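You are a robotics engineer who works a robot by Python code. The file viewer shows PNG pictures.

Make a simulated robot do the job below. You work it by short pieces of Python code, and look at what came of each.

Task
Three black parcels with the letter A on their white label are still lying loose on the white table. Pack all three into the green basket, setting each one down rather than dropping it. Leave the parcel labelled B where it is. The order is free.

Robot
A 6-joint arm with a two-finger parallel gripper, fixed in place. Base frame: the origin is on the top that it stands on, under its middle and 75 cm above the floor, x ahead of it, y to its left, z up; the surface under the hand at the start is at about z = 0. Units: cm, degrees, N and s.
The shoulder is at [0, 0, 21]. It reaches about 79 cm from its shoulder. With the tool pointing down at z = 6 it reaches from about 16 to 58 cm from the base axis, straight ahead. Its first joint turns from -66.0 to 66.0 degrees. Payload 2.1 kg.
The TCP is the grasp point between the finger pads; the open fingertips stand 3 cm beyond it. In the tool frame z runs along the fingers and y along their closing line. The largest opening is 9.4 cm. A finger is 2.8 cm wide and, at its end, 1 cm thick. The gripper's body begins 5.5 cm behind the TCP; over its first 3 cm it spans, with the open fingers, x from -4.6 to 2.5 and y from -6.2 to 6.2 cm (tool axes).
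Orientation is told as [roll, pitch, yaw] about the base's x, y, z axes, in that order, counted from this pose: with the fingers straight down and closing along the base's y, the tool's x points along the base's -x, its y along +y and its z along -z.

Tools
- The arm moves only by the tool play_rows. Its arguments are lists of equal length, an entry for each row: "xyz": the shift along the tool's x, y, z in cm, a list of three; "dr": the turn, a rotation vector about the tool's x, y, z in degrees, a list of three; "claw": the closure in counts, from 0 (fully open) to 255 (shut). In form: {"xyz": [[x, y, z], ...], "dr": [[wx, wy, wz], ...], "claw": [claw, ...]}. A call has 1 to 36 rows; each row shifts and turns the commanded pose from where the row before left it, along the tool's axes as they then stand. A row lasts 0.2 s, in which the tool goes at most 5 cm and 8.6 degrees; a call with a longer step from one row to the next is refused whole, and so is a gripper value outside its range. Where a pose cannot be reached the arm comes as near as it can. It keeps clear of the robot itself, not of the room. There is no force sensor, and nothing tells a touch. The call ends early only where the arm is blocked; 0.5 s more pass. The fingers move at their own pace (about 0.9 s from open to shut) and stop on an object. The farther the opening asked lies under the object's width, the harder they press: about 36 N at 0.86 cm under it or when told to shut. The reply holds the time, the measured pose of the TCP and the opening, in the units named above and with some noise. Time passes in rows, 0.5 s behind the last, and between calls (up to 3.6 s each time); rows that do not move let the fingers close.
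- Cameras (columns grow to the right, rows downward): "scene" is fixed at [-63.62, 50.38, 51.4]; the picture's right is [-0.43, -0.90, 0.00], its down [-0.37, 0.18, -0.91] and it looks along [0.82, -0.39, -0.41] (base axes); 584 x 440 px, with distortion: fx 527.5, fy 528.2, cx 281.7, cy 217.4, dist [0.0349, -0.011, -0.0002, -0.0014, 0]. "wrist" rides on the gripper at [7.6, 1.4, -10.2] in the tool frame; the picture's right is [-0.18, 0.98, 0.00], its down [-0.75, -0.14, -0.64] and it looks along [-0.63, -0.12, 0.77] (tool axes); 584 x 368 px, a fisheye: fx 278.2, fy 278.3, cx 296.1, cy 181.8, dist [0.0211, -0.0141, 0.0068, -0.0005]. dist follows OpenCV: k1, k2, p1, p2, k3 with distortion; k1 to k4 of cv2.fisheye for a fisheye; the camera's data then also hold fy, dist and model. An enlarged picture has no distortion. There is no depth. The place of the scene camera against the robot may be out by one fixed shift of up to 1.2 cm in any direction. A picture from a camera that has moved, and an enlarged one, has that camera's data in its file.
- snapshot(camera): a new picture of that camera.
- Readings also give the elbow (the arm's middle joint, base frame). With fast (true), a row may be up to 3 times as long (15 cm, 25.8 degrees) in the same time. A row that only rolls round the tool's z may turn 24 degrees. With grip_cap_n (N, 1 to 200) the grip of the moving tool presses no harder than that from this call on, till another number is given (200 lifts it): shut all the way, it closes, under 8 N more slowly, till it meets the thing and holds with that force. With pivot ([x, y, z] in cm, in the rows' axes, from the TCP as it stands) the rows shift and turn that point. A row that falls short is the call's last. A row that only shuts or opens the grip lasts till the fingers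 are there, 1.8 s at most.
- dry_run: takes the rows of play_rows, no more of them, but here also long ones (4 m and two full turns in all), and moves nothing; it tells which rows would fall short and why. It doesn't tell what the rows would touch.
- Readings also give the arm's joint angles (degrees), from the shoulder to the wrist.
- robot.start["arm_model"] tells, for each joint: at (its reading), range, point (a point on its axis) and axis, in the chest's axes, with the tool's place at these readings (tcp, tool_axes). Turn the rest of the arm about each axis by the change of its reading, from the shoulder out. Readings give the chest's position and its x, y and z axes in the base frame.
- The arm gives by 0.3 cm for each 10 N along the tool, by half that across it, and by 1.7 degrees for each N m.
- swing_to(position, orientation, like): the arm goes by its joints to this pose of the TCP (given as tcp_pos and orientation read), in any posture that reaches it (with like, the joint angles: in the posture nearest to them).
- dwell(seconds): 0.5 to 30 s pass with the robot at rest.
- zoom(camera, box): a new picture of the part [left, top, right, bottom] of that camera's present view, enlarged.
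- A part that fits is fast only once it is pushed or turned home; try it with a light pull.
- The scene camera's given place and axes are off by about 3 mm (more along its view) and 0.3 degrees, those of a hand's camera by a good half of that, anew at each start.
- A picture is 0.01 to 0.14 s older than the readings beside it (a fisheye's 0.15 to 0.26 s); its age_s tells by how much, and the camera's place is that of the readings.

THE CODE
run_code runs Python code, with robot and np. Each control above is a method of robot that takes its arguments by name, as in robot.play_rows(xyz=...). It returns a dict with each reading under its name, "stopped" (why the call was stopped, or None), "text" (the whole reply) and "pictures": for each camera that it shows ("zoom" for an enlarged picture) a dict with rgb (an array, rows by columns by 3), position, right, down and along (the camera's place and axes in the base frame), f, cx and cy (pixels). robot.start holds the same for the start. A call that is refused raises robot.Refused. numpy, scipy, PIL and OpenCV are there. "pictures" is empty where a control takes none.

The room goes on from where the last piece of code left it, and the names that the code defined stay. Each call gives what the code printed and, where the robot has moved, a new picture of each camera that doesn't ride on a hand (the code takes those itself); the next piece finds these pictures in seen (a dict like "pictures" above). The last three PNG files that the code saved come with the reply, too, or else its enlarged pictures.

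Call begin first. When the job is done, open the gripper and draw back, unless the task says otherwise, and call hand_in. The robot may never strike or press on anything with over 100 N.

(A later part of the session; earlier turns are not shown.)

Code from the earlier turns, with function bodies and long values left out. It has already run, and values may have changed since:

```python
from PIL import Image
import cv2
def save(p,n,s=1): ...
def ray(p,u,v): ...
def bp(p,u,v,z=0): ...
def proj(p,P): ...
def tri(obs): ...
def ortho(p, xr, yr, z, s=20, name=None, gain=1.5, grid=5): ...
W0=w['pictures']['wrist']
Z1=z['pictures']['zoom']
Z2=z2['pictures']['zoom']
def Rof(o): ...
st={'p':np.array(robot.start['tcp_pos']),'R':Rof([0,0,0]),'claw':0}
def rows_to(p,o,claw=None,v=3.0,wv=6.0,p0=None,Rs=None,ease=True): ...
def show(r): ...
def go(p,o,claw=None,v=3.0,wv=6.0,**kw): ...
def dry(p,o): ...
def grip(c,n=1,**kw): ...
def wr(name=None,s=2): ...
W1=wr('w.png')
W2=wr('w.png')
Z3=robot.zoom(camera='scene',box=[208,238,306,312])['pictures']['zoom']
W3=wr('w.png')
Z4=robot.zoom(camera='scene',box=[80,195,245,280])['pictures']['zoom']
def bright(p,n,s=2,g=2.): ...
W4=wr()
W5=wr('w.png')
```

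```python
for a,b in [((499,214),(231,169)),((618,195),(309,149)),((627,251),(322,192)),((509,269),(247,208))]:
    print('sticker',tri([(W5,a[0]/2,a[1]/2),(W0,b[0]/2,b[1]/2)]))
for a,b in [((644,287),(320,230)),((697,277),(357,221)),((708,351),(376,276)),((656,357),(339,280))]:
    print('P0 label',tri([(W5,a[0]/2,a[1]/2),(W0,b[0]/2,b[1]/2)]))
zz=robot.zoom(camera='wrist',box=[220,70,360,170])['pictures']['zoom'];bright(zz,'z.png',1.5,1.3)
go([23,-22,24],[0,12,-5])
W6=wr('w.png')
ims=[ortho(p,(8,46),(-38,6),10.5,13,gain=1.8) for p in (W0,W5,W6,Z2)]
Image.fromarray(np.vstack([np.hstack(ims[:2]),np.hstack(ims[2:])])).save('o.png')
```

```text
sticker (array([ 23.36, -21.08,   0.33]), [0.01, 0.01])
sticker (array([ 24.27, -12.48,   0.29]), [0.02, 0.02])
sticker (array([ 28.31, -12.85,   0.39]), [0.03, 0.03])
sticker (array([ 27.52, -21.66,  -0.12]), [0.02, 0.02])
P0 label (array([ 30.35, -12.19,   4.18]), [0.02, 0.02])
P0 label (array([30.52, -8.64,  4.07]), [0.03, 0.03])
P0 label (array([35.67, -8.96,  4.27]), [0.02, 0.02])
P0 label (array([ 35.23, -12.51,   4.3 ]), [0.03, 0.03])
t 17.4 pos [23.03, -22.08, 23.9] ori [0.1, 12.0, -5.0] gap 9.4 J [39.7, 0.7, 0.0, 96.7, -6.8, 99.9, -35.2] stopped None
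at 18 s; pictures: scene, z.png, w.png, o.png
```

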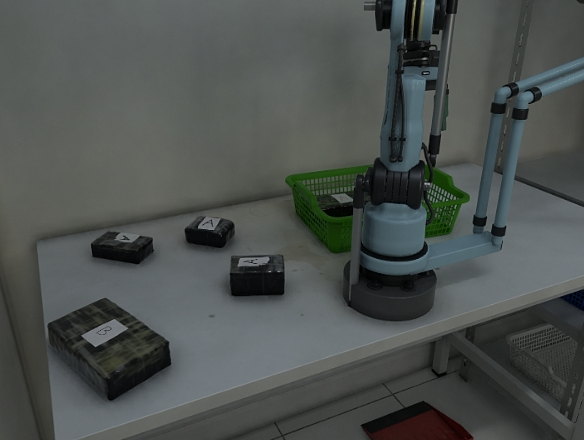

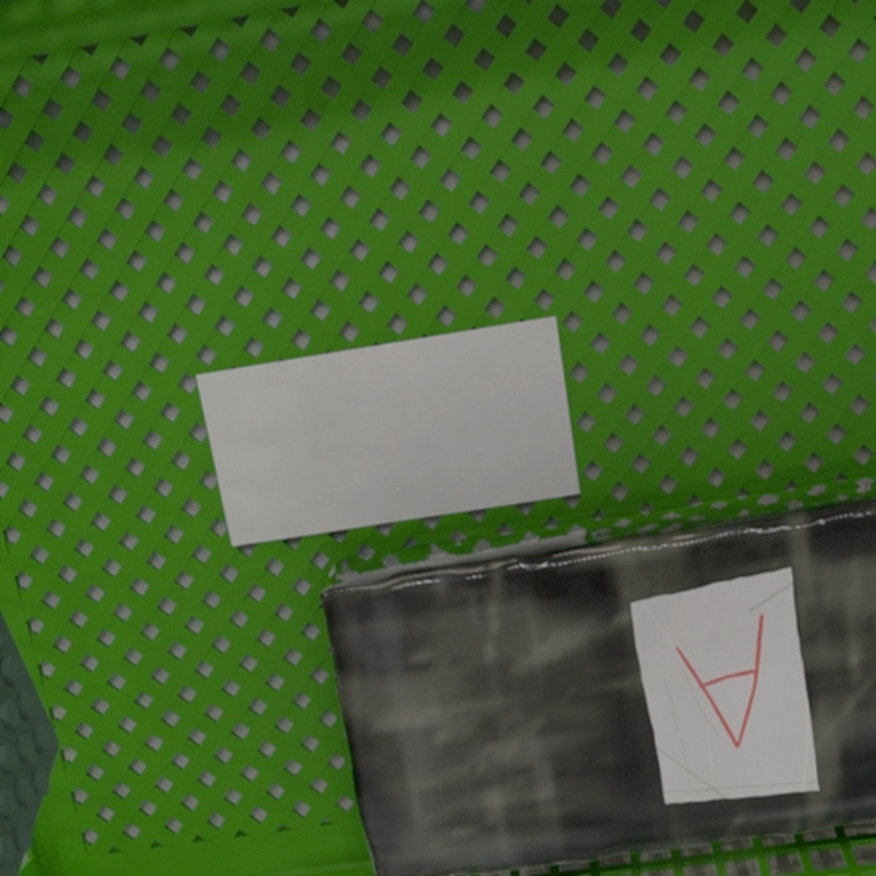

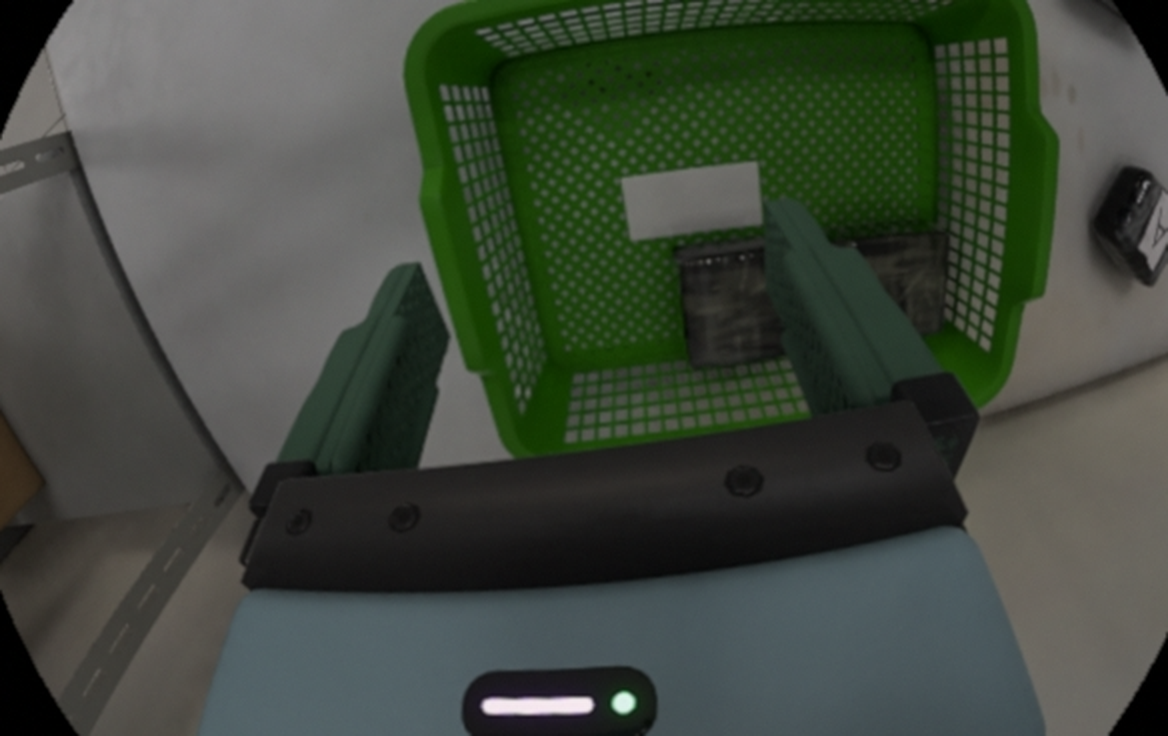

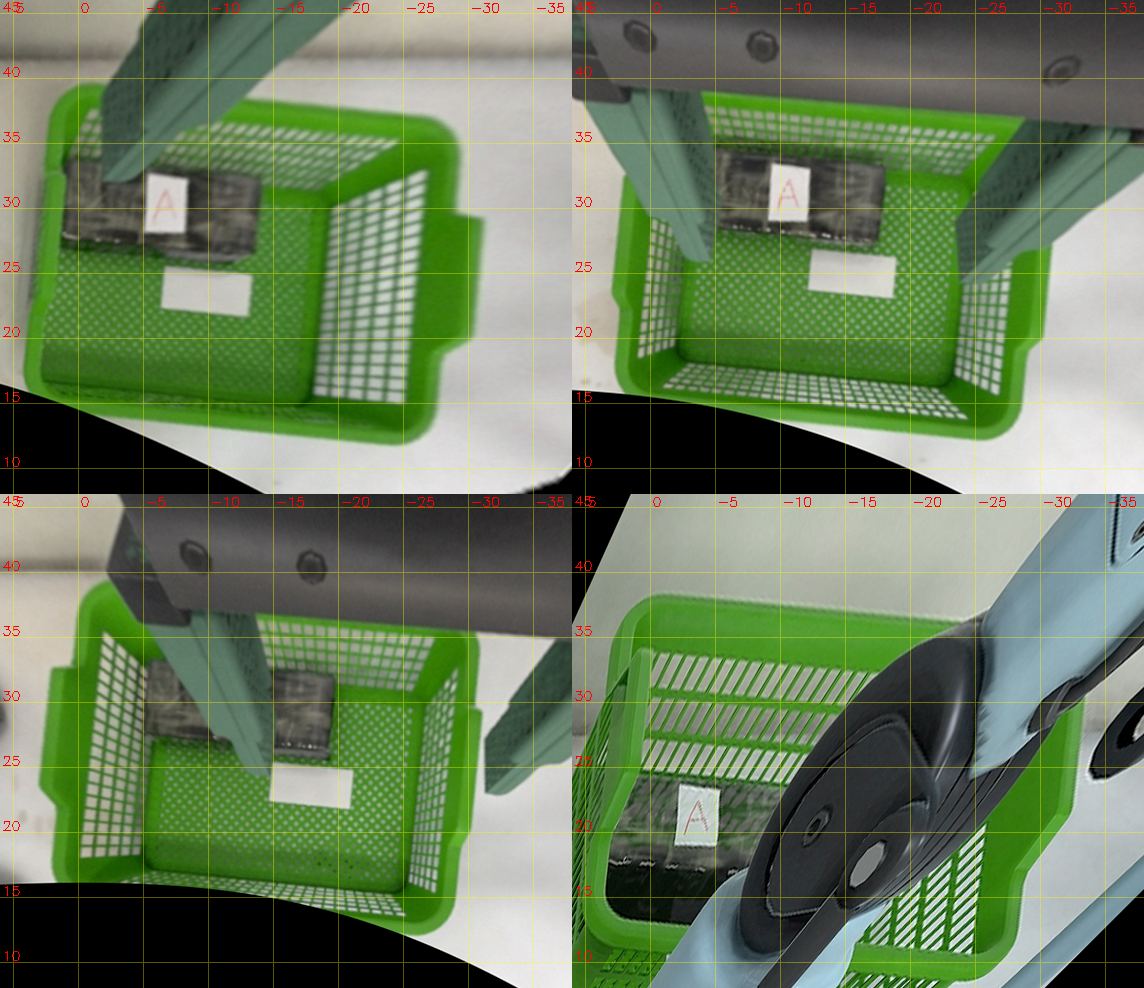

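```python
go([30,10,27],[0,0,15])
go([35.28,39.12,20],[0,0,47.8])
go([35.28,39.12,10],[0,0,47.8],v=2)
W7=wr('w.png')
ims=[ortho(p,(27,44),(31,48),3.7,32,gain=1.8) for p in (W4,W7)]
Image.fromarray(np.hstack(ims)).save('o.png')
```

```text
t 20.9 pos [30.14, 9.89, 26.96] ori [-0.2, -0.1, 15.0] gap 9.4 J [-18.6, -7.5, 0.0, 88.1, -0.3, 90.0, 3.6] stopped None
t 23.9 pos [35.48, 39.23, 19.75] ori [-0.3, 0.3, 47.7] gap 9.4 J [-48.0, 45.8, 0.0, 87.6, -0.3, 90.3, 0.3] stopped None
t 25.7 pos [35.55, 39.18, 9.77] ori [-0.3, 0.2, 47.5] gap 9.4 J [-47.8, 49.9, 0.0, 108.0, -0.2, 90.2, 0.2] stopped None
at 26 s; pictures: scene, w.png, o.png
```

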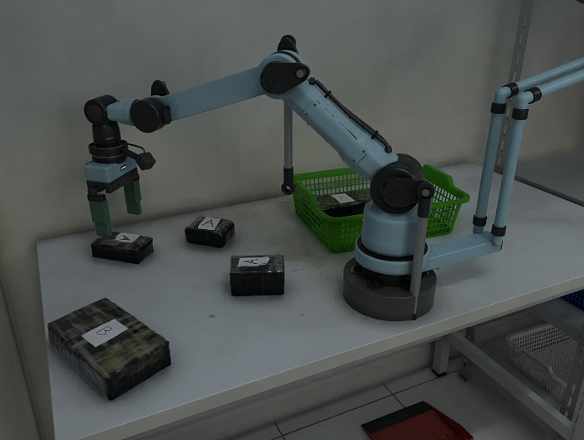

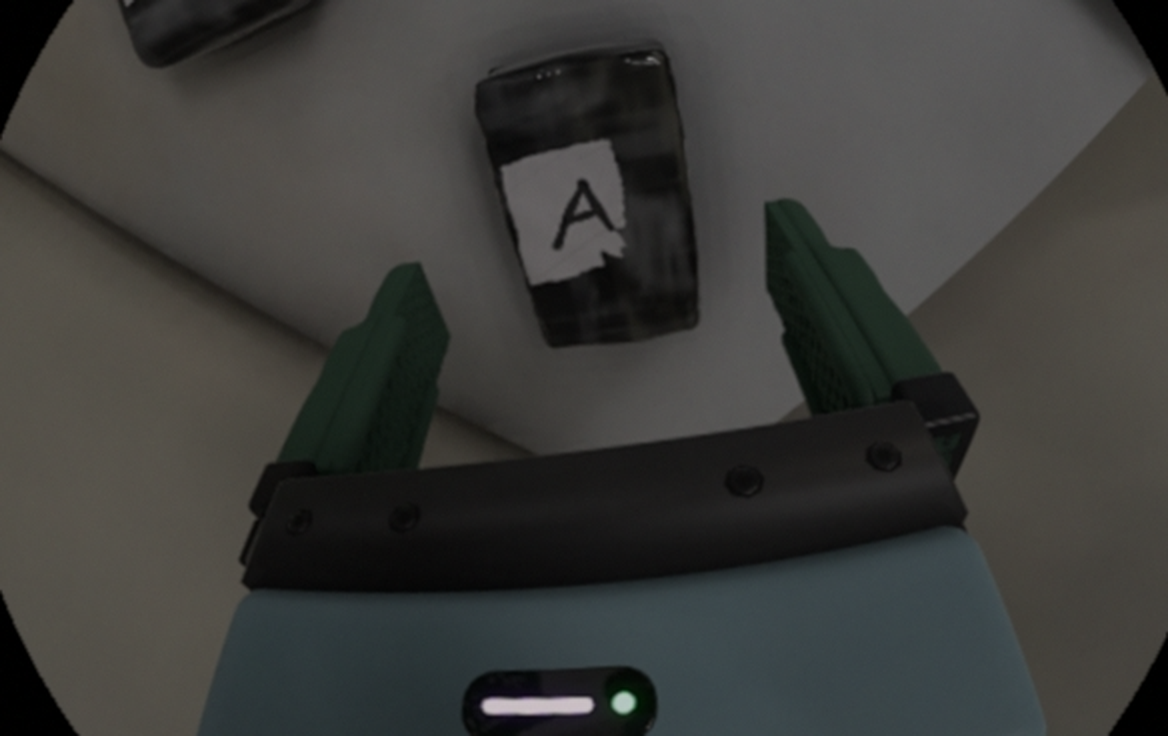

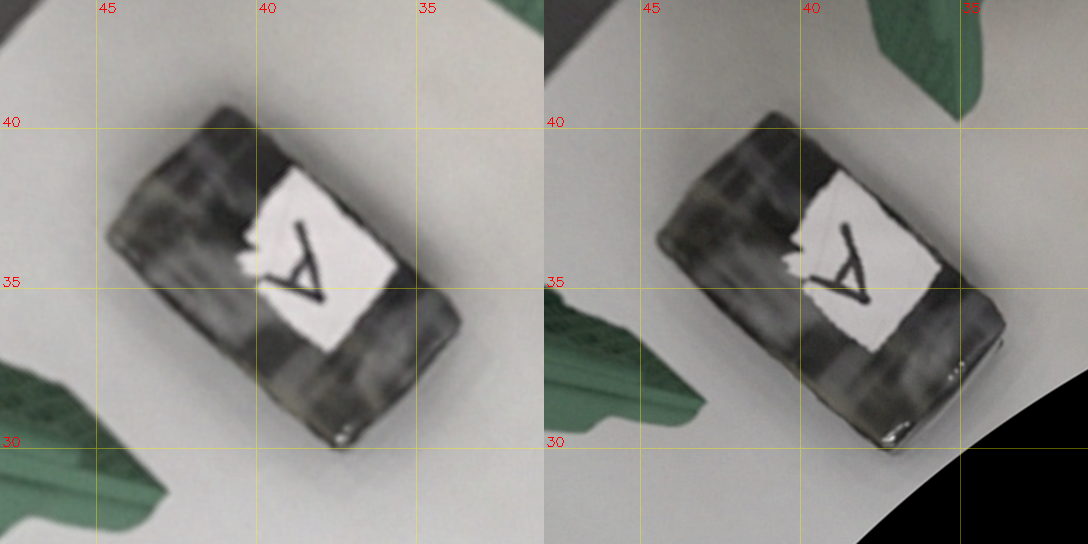

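```python
def meas(n=4):
    rs=[robot.dwell(seconds=0.5) for _ in range(n)]
    p=np.mean([r['tcp_pos'] for r in rs],0);o=np.mean([r['orientation'] for r in rs],0)
    print('mean',p,o,'gap',np.mean([r['finger_gap'] for r in rs]).round(2),'minus cmd',p-st['p']);return p,o
p,o=meas()
st['p']=p;st['R']=Rof(o)
go([35.2,39.05,3.9],[0,0,47.8],v=1.2)
g1,_=meas(3)
W8=wr('w.png')
bright(robot.zoom(camera='scene',box=[70,180,180,275])['pictures']['zoom'],'z.png',1.5)
```

```text
mean [35.55 39.18  9.79] [-0.3  0.2 47.5] gap 9.4 minus cmd [ 0.27  0.06 -0.21]
t 30.0 pos [35.02, 39.02, 4.05] ori [0.4, -0.2, 48.1] gap 9.4 J [-47.9, 54.7, 0.0, 118.3, 0.4, 89.8, -0.3] stopped None
mean [35.01 39.02  4.08] [ 0.4 -0.2 48.1] gap 9.4 minus cmd [-0.19 -0.03  0.18]
at 32 s; pictures: scene, w.png, z.png
```

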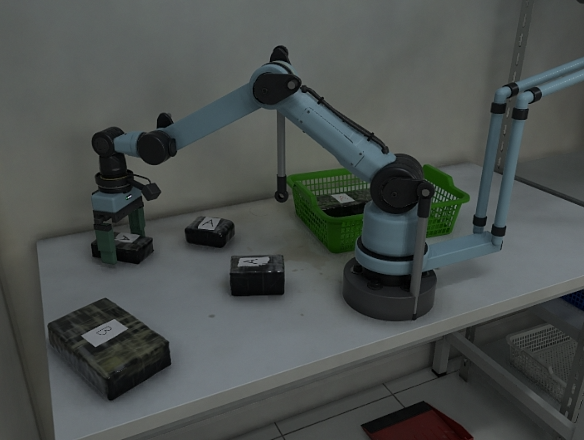

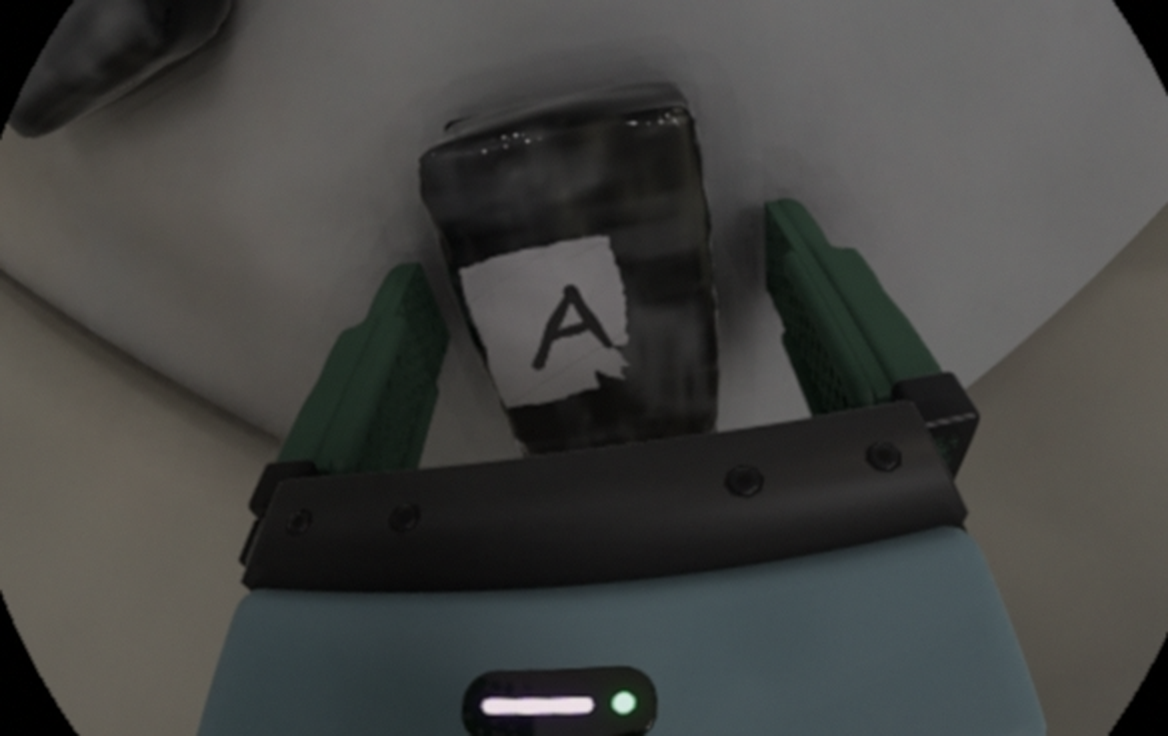

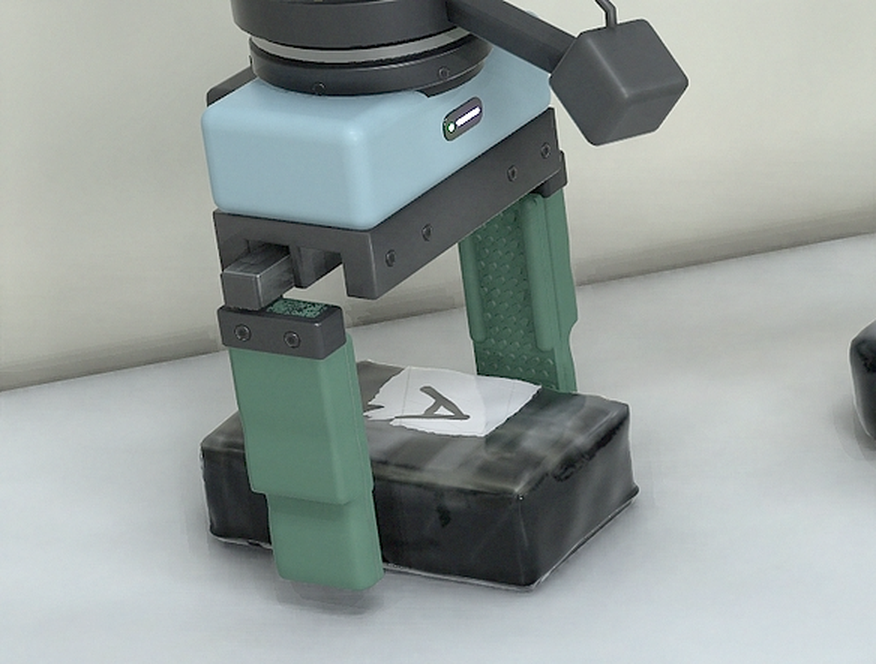

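```python
go([35.3,39.05,3.6],[0,0,47.6],v=1)
r=grip(255,1,grip_cap_n=20)
g1,_=meas(2)
W9=wr()
go([35.3,39.05,9],[0,0,47.6],v=1.2)
W10=wr()
Image.fromarray(np.vstack([W9['rgb'],W10['rgb']])).resize((876,1104)).save('w.png')
bright(robot.zoom(camera='scene',box=[70,170,185,275])['pictures']['zoom'],'z.png',1.5)
```

```text
t 32.6 pos [35.19, 38.99, 3.62] ori [0.4, -0.2, 48.1] gap 9.4 J [-47.8, 55.3, 0.0, 118.5, 0.4, 89.8, -0.3] stopped None
t 34.5 pos [35.17, 38.96, 3.66] ori [0.3, -0.2, 47.6] gap 6.53 J [-47.9, 55.2, 0.0, 118.6, 0.2, 89.8, 0.3] stopped None
mean [35.16 38.96  3.66] [ 0.2 -0.2 47.6] gap 6.53 minus cmd [-0.13 -0.09  0.06]
t 37.8 pos [35.23, 38.97, 9.0] ori [0.4, -0.2, 47.6] gap 6.53 J [-47.8, 49.4, 0.0, 110.2, 0.3, 89.8, 0.2] stopped None
at 38 s; pictures: scene, w.png, z.png
```

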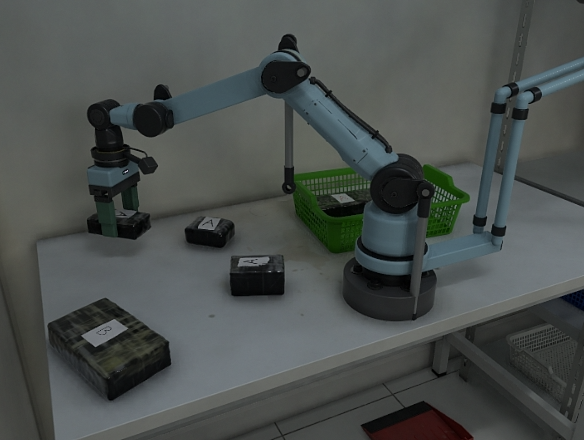

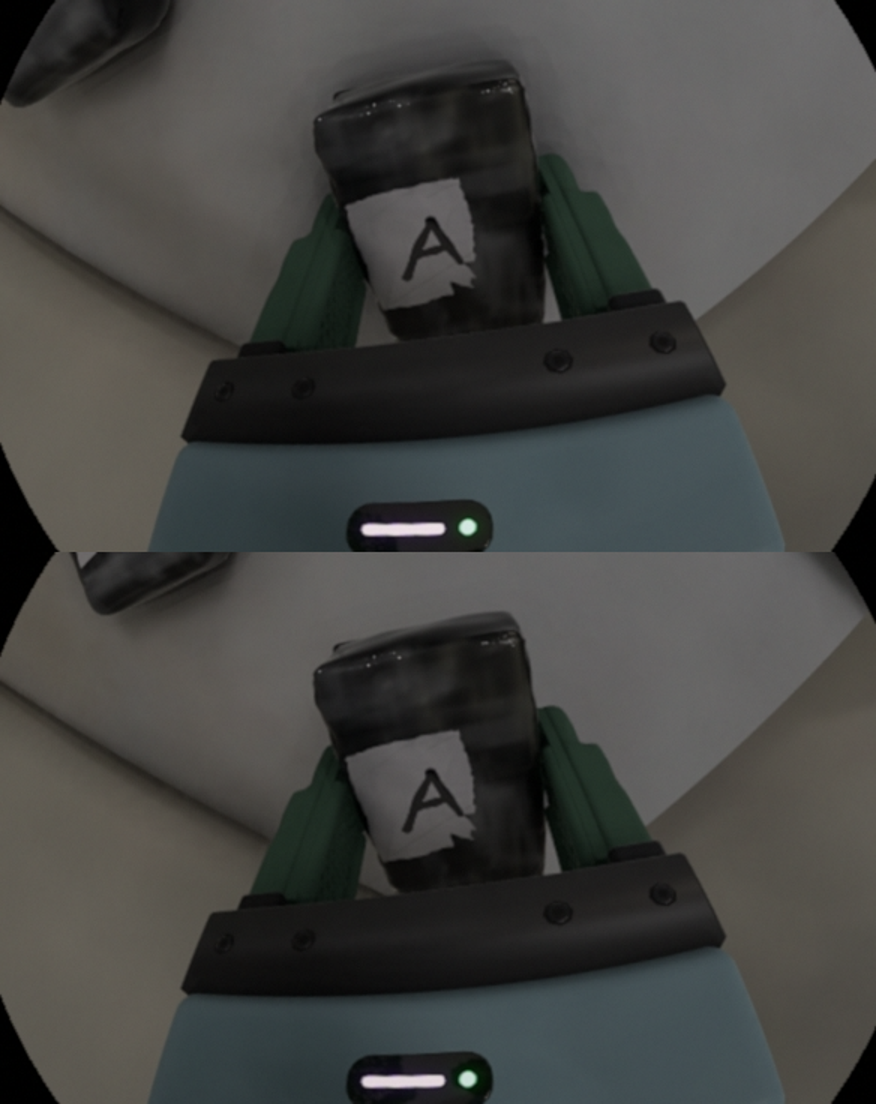

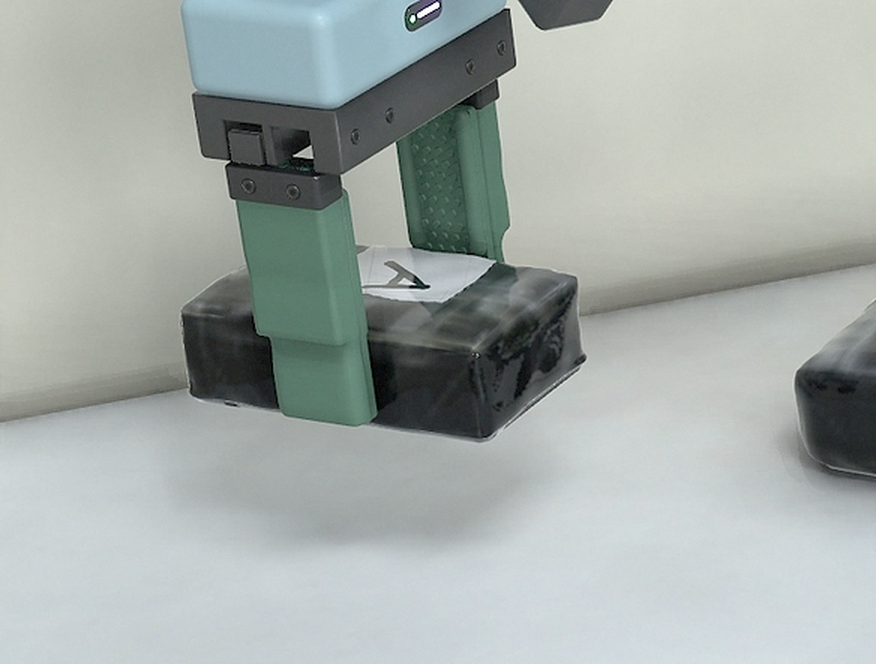

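```python
BY=-5.6
ea=np.array([np.cos(np.radians(BY)),np.sin(np.radians(BY)),0]);eb=np.array([-ea[1],ea[0],0])
def B(a,b,z): return a*ea+b*eb+np.array([0,0,z])
Rb=np.stack([ea,eb,[0,0,1]])
def inB(p):
    q=dict(p)
    for k in('position','right','down','along'): q[k]=Rb@np.array(p[k])
    return q
go([35.3,39.05,21],[0,0,47.6],v=2.5)
go([29,10,21],[0,0,18],v=3)
go(B(23.1,-11.3,21),[0,0,BY],v=3)
W11=wr('w.png')
ims=[ortho(inB(p),(12,42),(-31,8),zz,15,gain=1.8) for p,zz in ((W5,.3),(W6,.3),(W5,4.2),(W6,4.2))]
Image.fromarray(np.vstack([np.hstack(ims[:2]),np.hstack(ims[2:])])).save('o.png')
ims=[ortho(inB(p),(12,42),(-31,8),zz,15,gain=1.8) for p,zz in ((W5,11.5),(W6,11.5),(W0,11.5),(W11,11.5))]
Image.fromarray(np.vstack([np.hstack(ims[:2]),np.hstack(ims[2:])])).save('o2.png')
```

```text
t 40.2 pos [35.31, 38.94, 21.01] ori [0.4, -0.2, 47.6] gap 6.53 J [-47.8, 44.5, 0.0, 85.7, 0.3, 89.8, 0.2] stopped None
t 42.9 pos [28.98, 9.74, 21.04] ori [0.3, 0.3, 18.3] gap 6.53 J [-18.5, -8.9, 0.0, 101.8, 0.2, 90.2, 0.2] stopped None
t 45.6 pos [21.98, -13.65, 20.85] ori [0.4, 0.2, -5.1] gap 6.53 J [32.0, -20.3, 0.0, 99.3, 0.3, 90.2, -26.9] stopped None
at 46 s; pictures: scene, w.png, o.png, o2.png
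```

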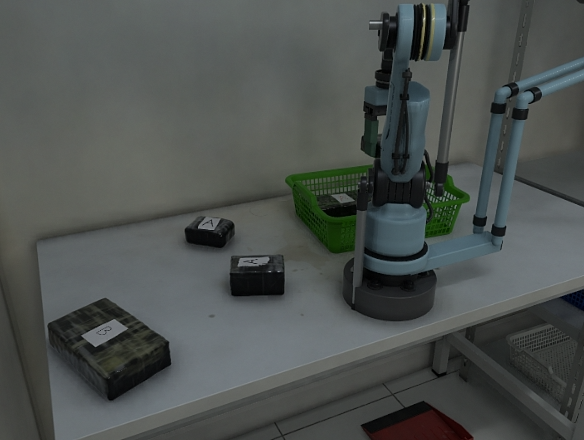

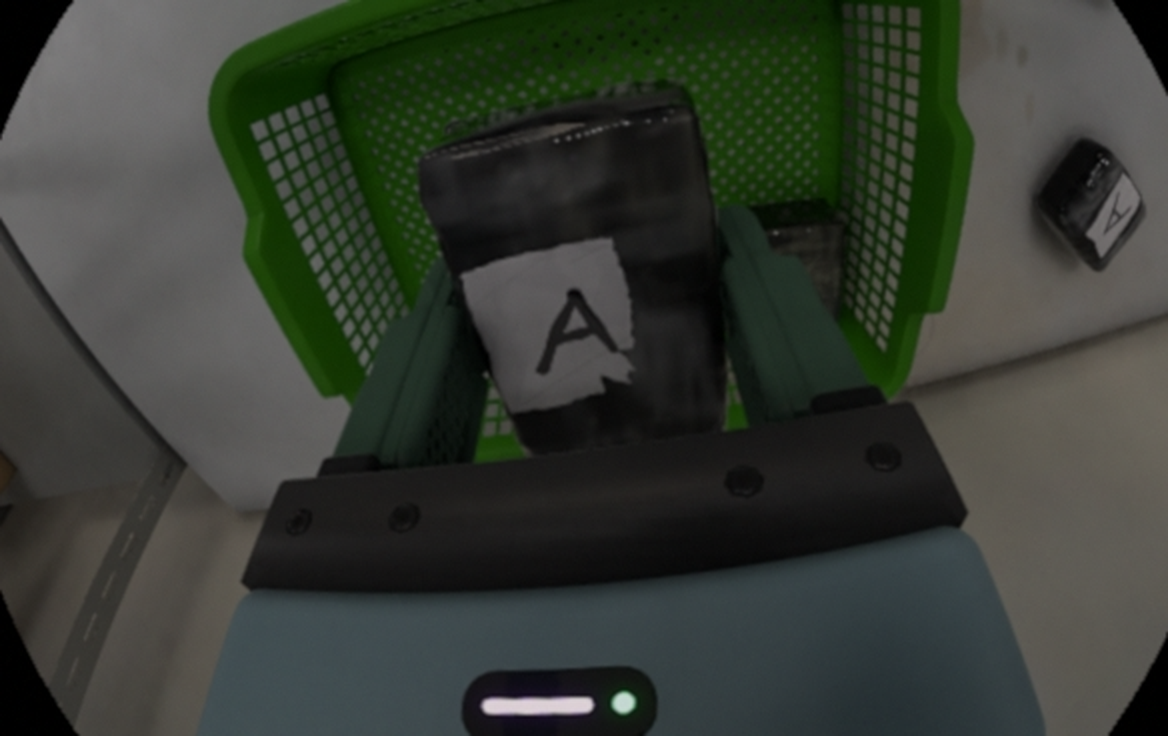

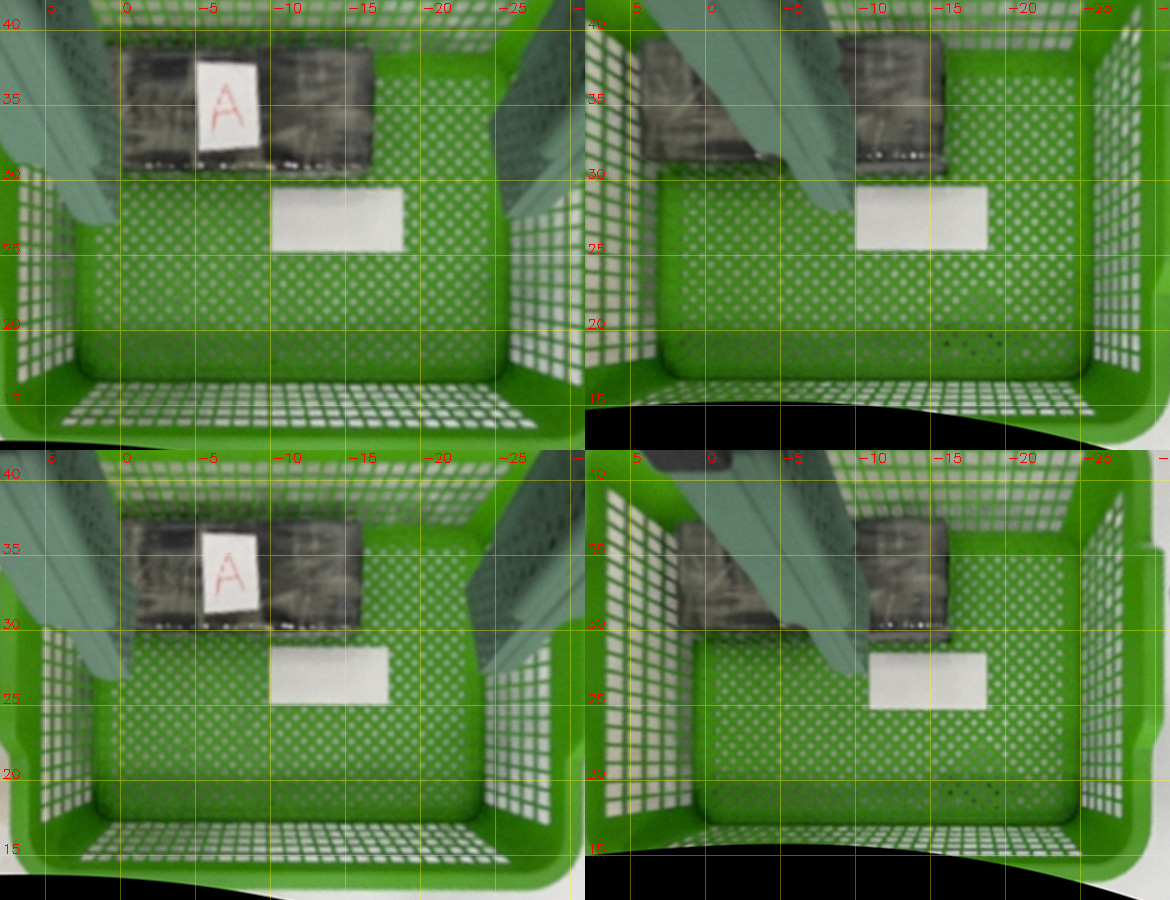

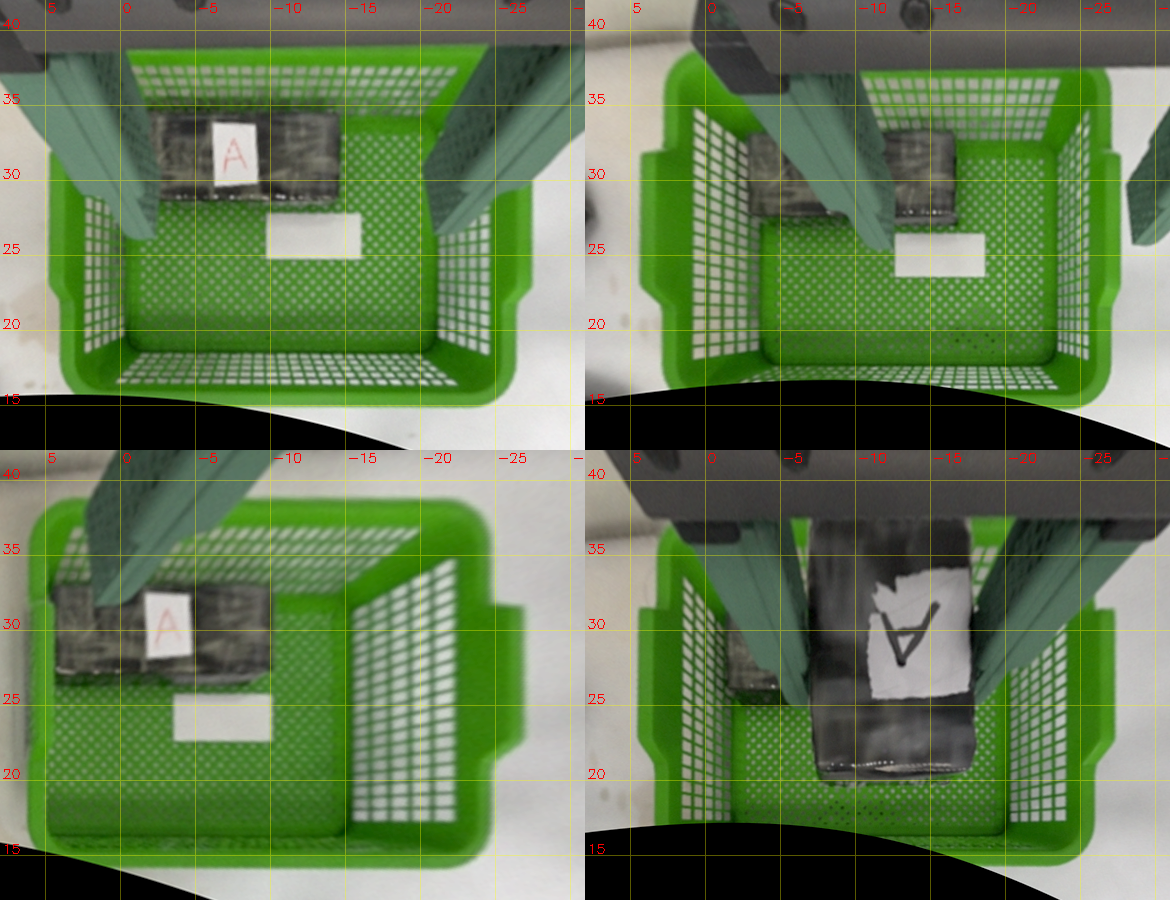

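```python
go(B(23.15,-11.1,12),[-0.3,-0.1,BY-0.3],v=2)
go(B(23.15,-11.1,5.2),[-0.3,-0.1,BY-0.3],v=1.2)
Wa=wr()
def lab_shift(pa,pb,box=(240,125,312,200)):
    a=cv2.cvtColor(pa['rgb'],cv2.COLOR_RGB2GRAY).astype(np.float32);b=cv2.cvtColor(pb['rgb'],cv2.COLOR_RGB2GRAY).astype(np.float32)
    l,t,r_,bt=box
    M=np.eye(2,3,dtype=np.float32)
    try: cc,M=cv2.findTransformECC(a[t:bt,l:r_],b[t:bt,l:r_],M,cv2.MOTION_TRANSLATION)
    except Exception as e: return None
    return M[:,2]
for zc in (4.6,4.3,4.1,3.9):
    r=go(B(23.15,-11.1,zc),[-0.3,-0.1,BY-0.3],v=1)
    Wb=wr();p,o=meas(1);print(zc,Rb@p,'label shift',lab_shift(Wa,Wb))
save(Wb,'w.png',2)
```

```text
t 48.1 pos [22.03, -13.51, 11.81] ori [-0.1, 0.2, -5.6] gap 6.53 J [31.2, -11.1, 0.0, 124.4, -0.2, 90.2, -25.6] stopped None
t 50.1 pos [22.12, -13.33, 4.94] ori [-0.1, 0.2, -5.6] gap 6.53 J [31.0, 6.4, 0.0, 148.3, -0.2, 90.2, -25.4] stopped None
t 51.2 pos [21.96, -13.46, 4.4] ori [-0.1, 0.2, -5.6] gap 6.53 J [31.3, 7.9, 0.0, 150.4, -0.2, 90.2, -25.7] stopped None
mean [ 21.96 -13.46   4.42] [-0.1  0.2 -5.6] gap 6.53 minus cmd [ 0.   -0.15 -0.18]
4.6 [ 23.17 -11.25   4.42] label shift [-0. -0.]
t 52.6 pos [22.0, -13.5, 4.12] ori [-0.1, 0.2, -5.6] gap 6.53 J [31.3, 9.0, 0.0, 151.5, -0.2, 90.2, -25.6] stopped None
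mean [ 21.98 -13.49   4.12] [-0.1  0.3 -5.6] gap 6.53 minus cmd [ 0.02 -0.18 -0.18]
4.3 [ 23.19 -11.28   4.12] label shift [-0.03 -0.02]
t 54.2 pos [21.95, -13.4, 4.04] ori [-0.1, 0.0, -5.6] gap 6.53 J [31.3, 9.1, 0.0, 151.9, -0.1, 90.0, -25.7] stopped None
mean [ 21.96 -13.41   4.05] [-0.1 -0.1 -5.6] gap 6.53 minus cmd [ 0.   -0.1  -0.05]
4.1 [ 23.16 -11.2    4.05] label shift [-0.08 -0.13]
t 55.7 pos [21.97, -13.41, 4.03] ori [0.0, 0.0, -5.6] gap 6.53 J [31.4, 9.3, 0.0, 151.9, 0.0, 90.0, -25.8] stopped None
mean [ 21.96 -13.41   4.03] [ 0.   0.1 -5.6] gap 6.53 minus cmd [ 0.   -0.1   0.13]
3.9 [ 23.16 -11.2    4.03] label shift [-0.08 -0.13]
at 57 s; pictures: scene, w.png
```

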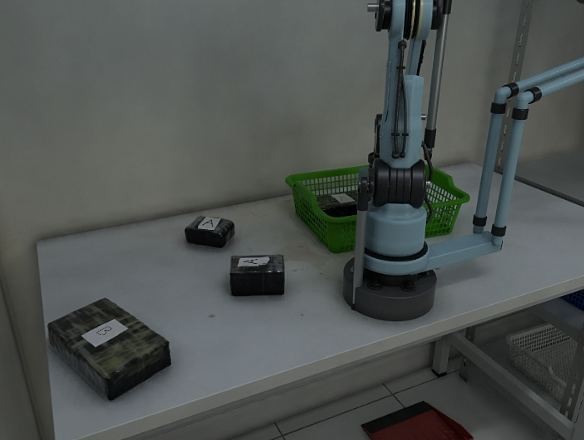

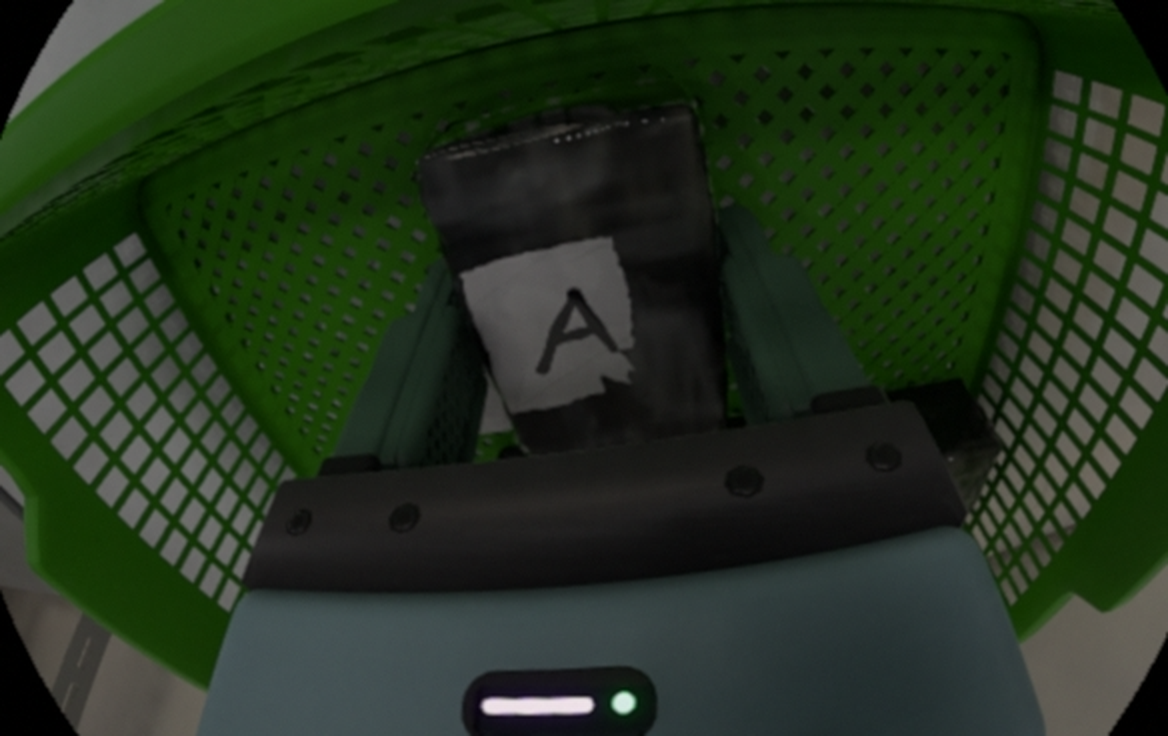

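```python
go(B(23.15,-11.1,4.1),[-0.3,-0.1,BY-0.3],v=1)
grip(30,1)
robot.dwell(seconds=0.6)
go(B(23.15,-11.1,12),[-0.3,-0.1,BY-0.3],v=1.5)
go(B(24,-11.1,22),[0,10,BY],v=2.5)
W12=wr('w.png')
ims=[ortho(inB(W12),(12,42),(-31,8),zz,15,gain=1.8) for zz in (.4,4.)]
Image.fromarray(np.hstack(ims)).save('o.png')
go([30,10,22],[0,0,25],claw=0)
go([33.0,21.8,12],[0,0,50],v=2.5)
W13=wr()
ims=[ortho(p,(25,41),(14,30),4.5,34,gain=1.8) for p in (W3,W13)]
Image.fromarray(np.hstack(ims)).save('o2.png')
```

```text
t 57.1 pos [21.98, -13.35, 4.05] ori [-0.1, 0.0, -5.6] gap 6.53 J [31.2, 9.1, 0.0, 151.9, -0.1, 89.9, -25.6] stopped None
t 57.8 pos [22.01, -13.31, 3.87] ori [-0.1, -0.1, -5.6] gap 8.25 J [31.2, 9.8, 0.0, 152.7, -0.1, 89.9, -25.6] stopped None
t 60.4 pos [22.08, -13.37, 11.83] ori [-0.2, -0.1, -5.6] gap 8.25 J [31.2, -11.2, 0.0, 124.3, -0.1, 89.9, -25.6] stopped None
t 62.2 pos [22.83, -13.46, 21.94] ori [0.2, 10.1, -5.3] gap 8.25 J [27.7, -11.3, 0.0, 100.2, -3.8, 99.5, -22.9] stopped None
t 65.3 pos [30.03, 9.97, 21.96] ori [0.3, -0.1, 25.3] gap 9.37 J [-18.2, -6.9, 0.0, 99.8, 0.3, 90.0, -7.1] stopped None
t 67.6 pos [32.92, 21.8, 11.78] ori [0.1, -0.2, 50.3] gap 9.37 J [-33.4, 19.2, 0.0, 121.8, 0.1, 90.0, -16.9] stopped None
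at 68 s; pictures: scene, w.png, o.png, o2.png
```

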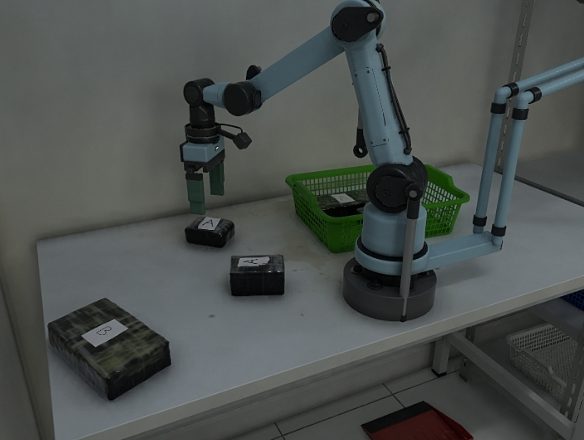

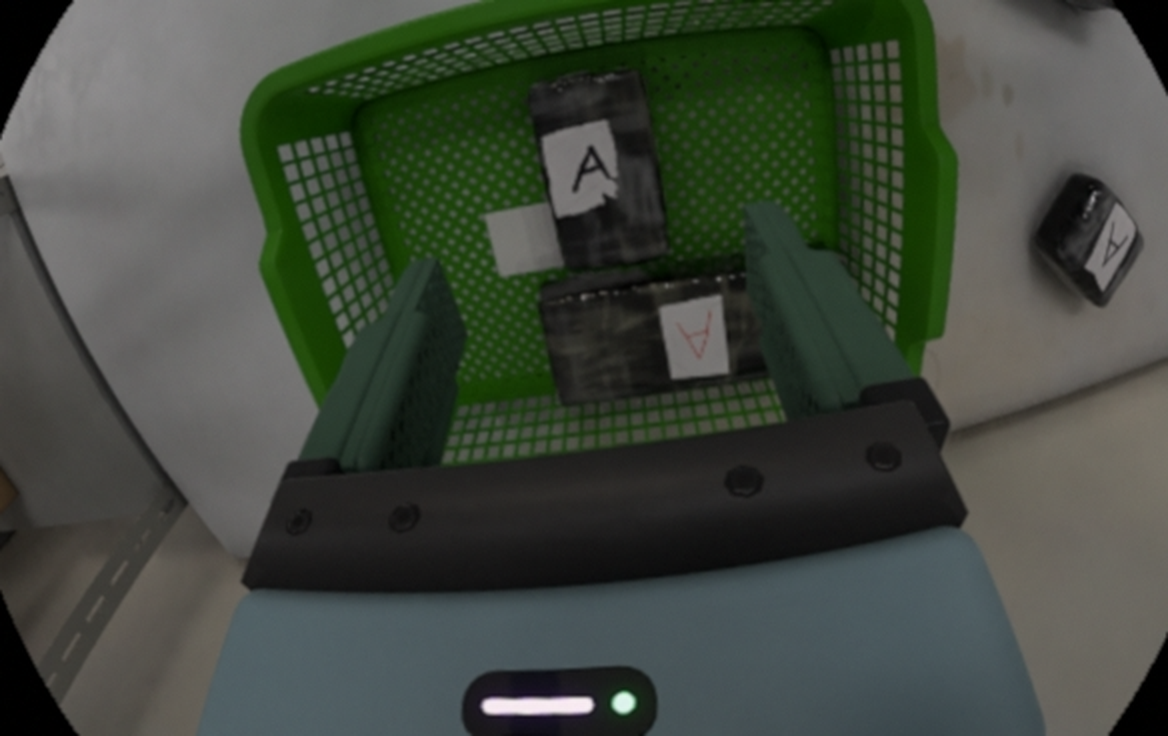

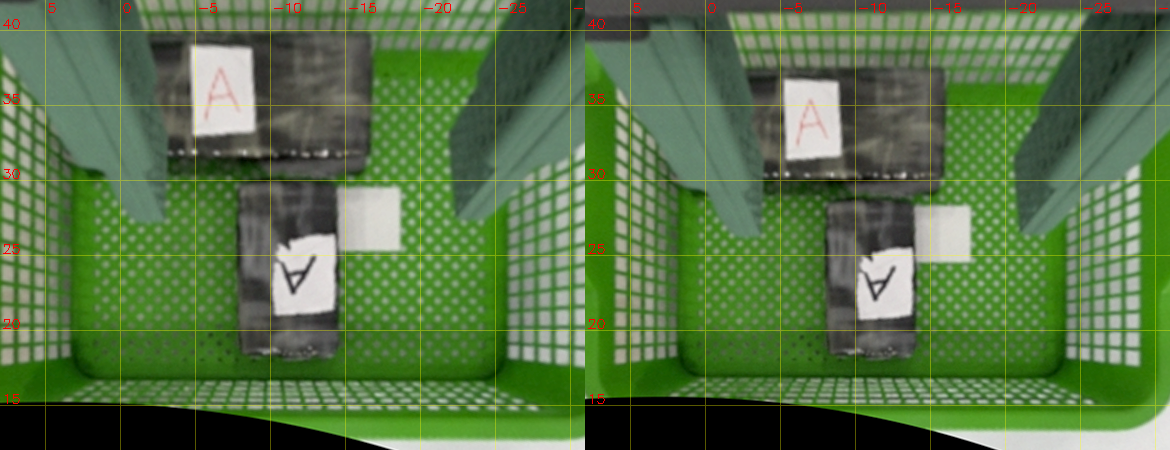

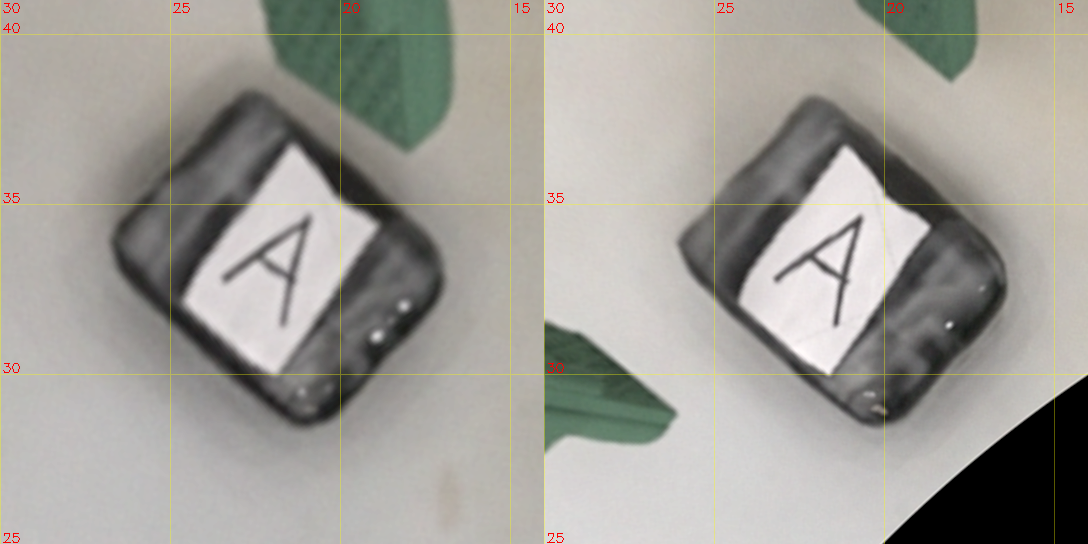

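```python
go([33.35,21.65,9.5],[0,0,48.5],v=1.5)
go([33.35,21.65,4.7],[0,0,48.5],v=1)
meas(1)
W14=wr('w.png')
bright(robot.zoom(camera='scene',box=[160,165,265,260])['pictures']['zoom'],'z.png',1.5)
```

```text
t 69.3 pos [33.25, 21.65, 9.39] ori [0.2, 0.0, 49.0] gap 9.37 J [-32.9, 22.9, 0.0, 126.9, 0.2, 90.0, -16.1] stopped None
t 71.0 pos [33.27, 21.58, 4.65] ori [0.2, 0.0, 48.5] gap 9.37 J [-33.0, 30.5, 0.0, 137.0, 0.2, 90.0, -15.5] stopped None
mean [33.28 21.57  4.64] [ 0.2  0.  48.5] gap 9.37 minus cmd [-0.07 -0.08 -0.06]
at 72 s; pictures: scene, w.png, z.png
```

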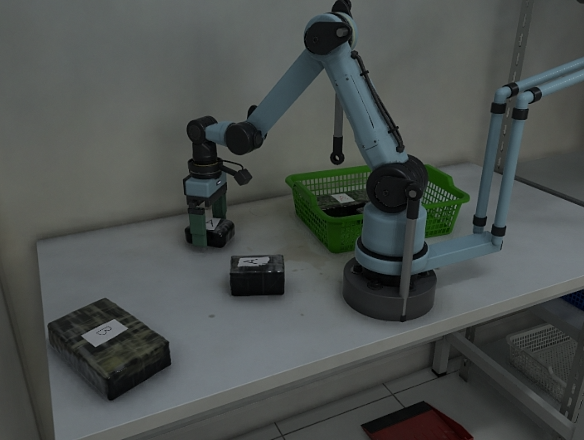

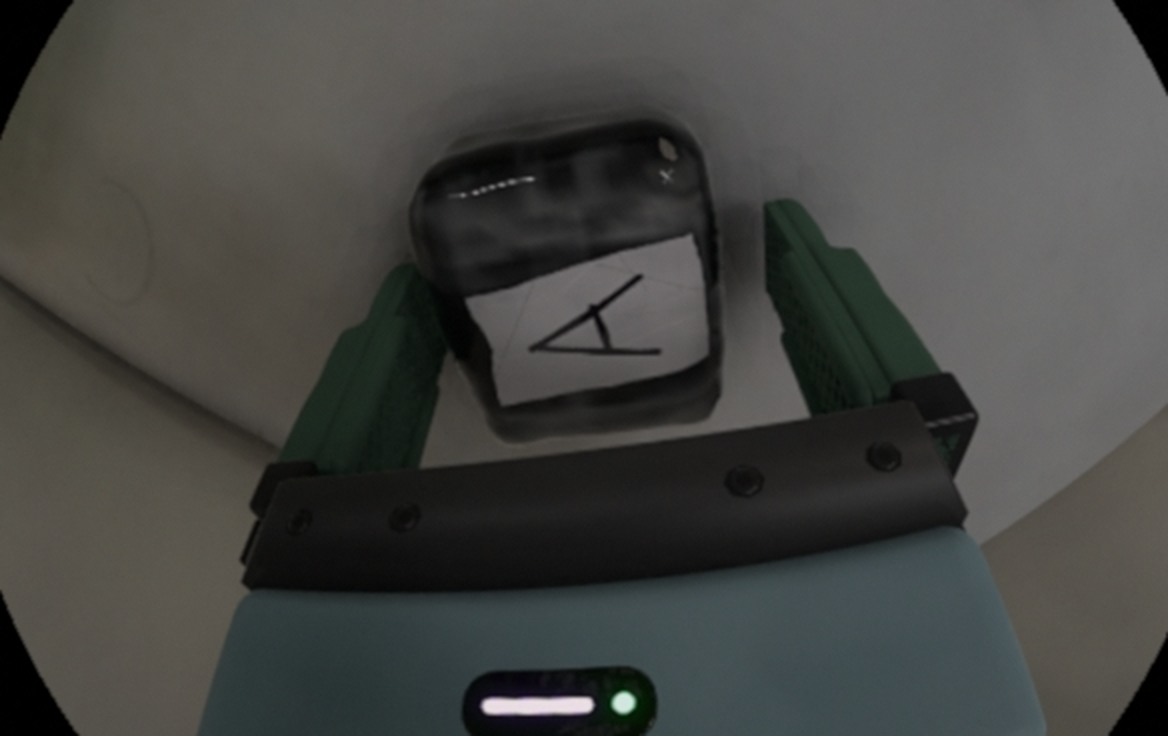

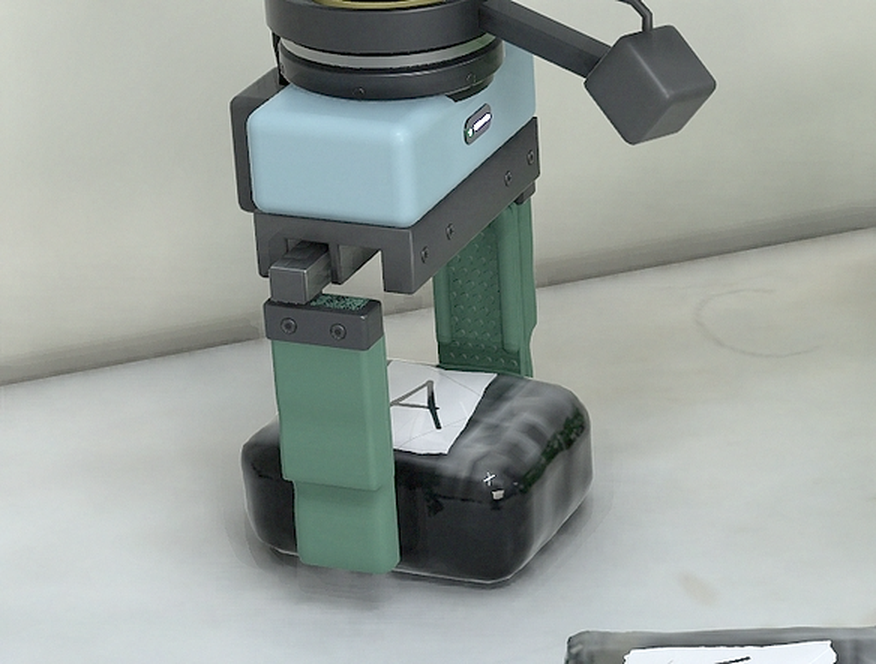

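```python
go([33.45,21.6,4.4],[0,0,48.5],v=1)
r=grip(255,1,grip_cap_n=20)
g2,_=meas(2)
W15=wr()
go([33.45,21.6,10],[0,0,48.5],v=1.2)
W16=wr();print(lab_shift(W15,W16,(250,125,345,195)))
Image.fromarray(np.vstack([W15['rgb'],W16['rgb']])).resize((876,1104)).save('w.png')
bright(robot.zoom(camera='scene',box=[160,155,265,250])['pictures']['zoom'],'z.png',1.5)
```

```text
t 72.5 pos [33.33, 21.51, 4.34] ori [0.2, 0.0, 48.5] gap 9.37 J [-32.8, 31.1, 0.0, 137.6, 0.2, 90.0, -15.7] stopped None
t 74.0 pos [33.34, 21.49, 4.34] ori [0.2, 0.0, 48.5] gap 7.64 J [-32.8, 31.1, 0.0, 137.6, 0.1, 90.0, -15.7] stopped None
mean [33.34 21.49  4.34] [ 0.2  0.  48.5] gap 7.64 minus cmd [-0.11 -0.11 -0.06]
t 77.3 pos [33.31, 21.54, 9.86] ori [0.2, 0.0, 48.5] gap 7.64 J [-32.8, 22.3, 0.0, 125.9, 0.1, 90.0, -15.7] stopped None
[ 0.02 -0.01]
at 78 s; pictures: scene, w.png, z.png
```

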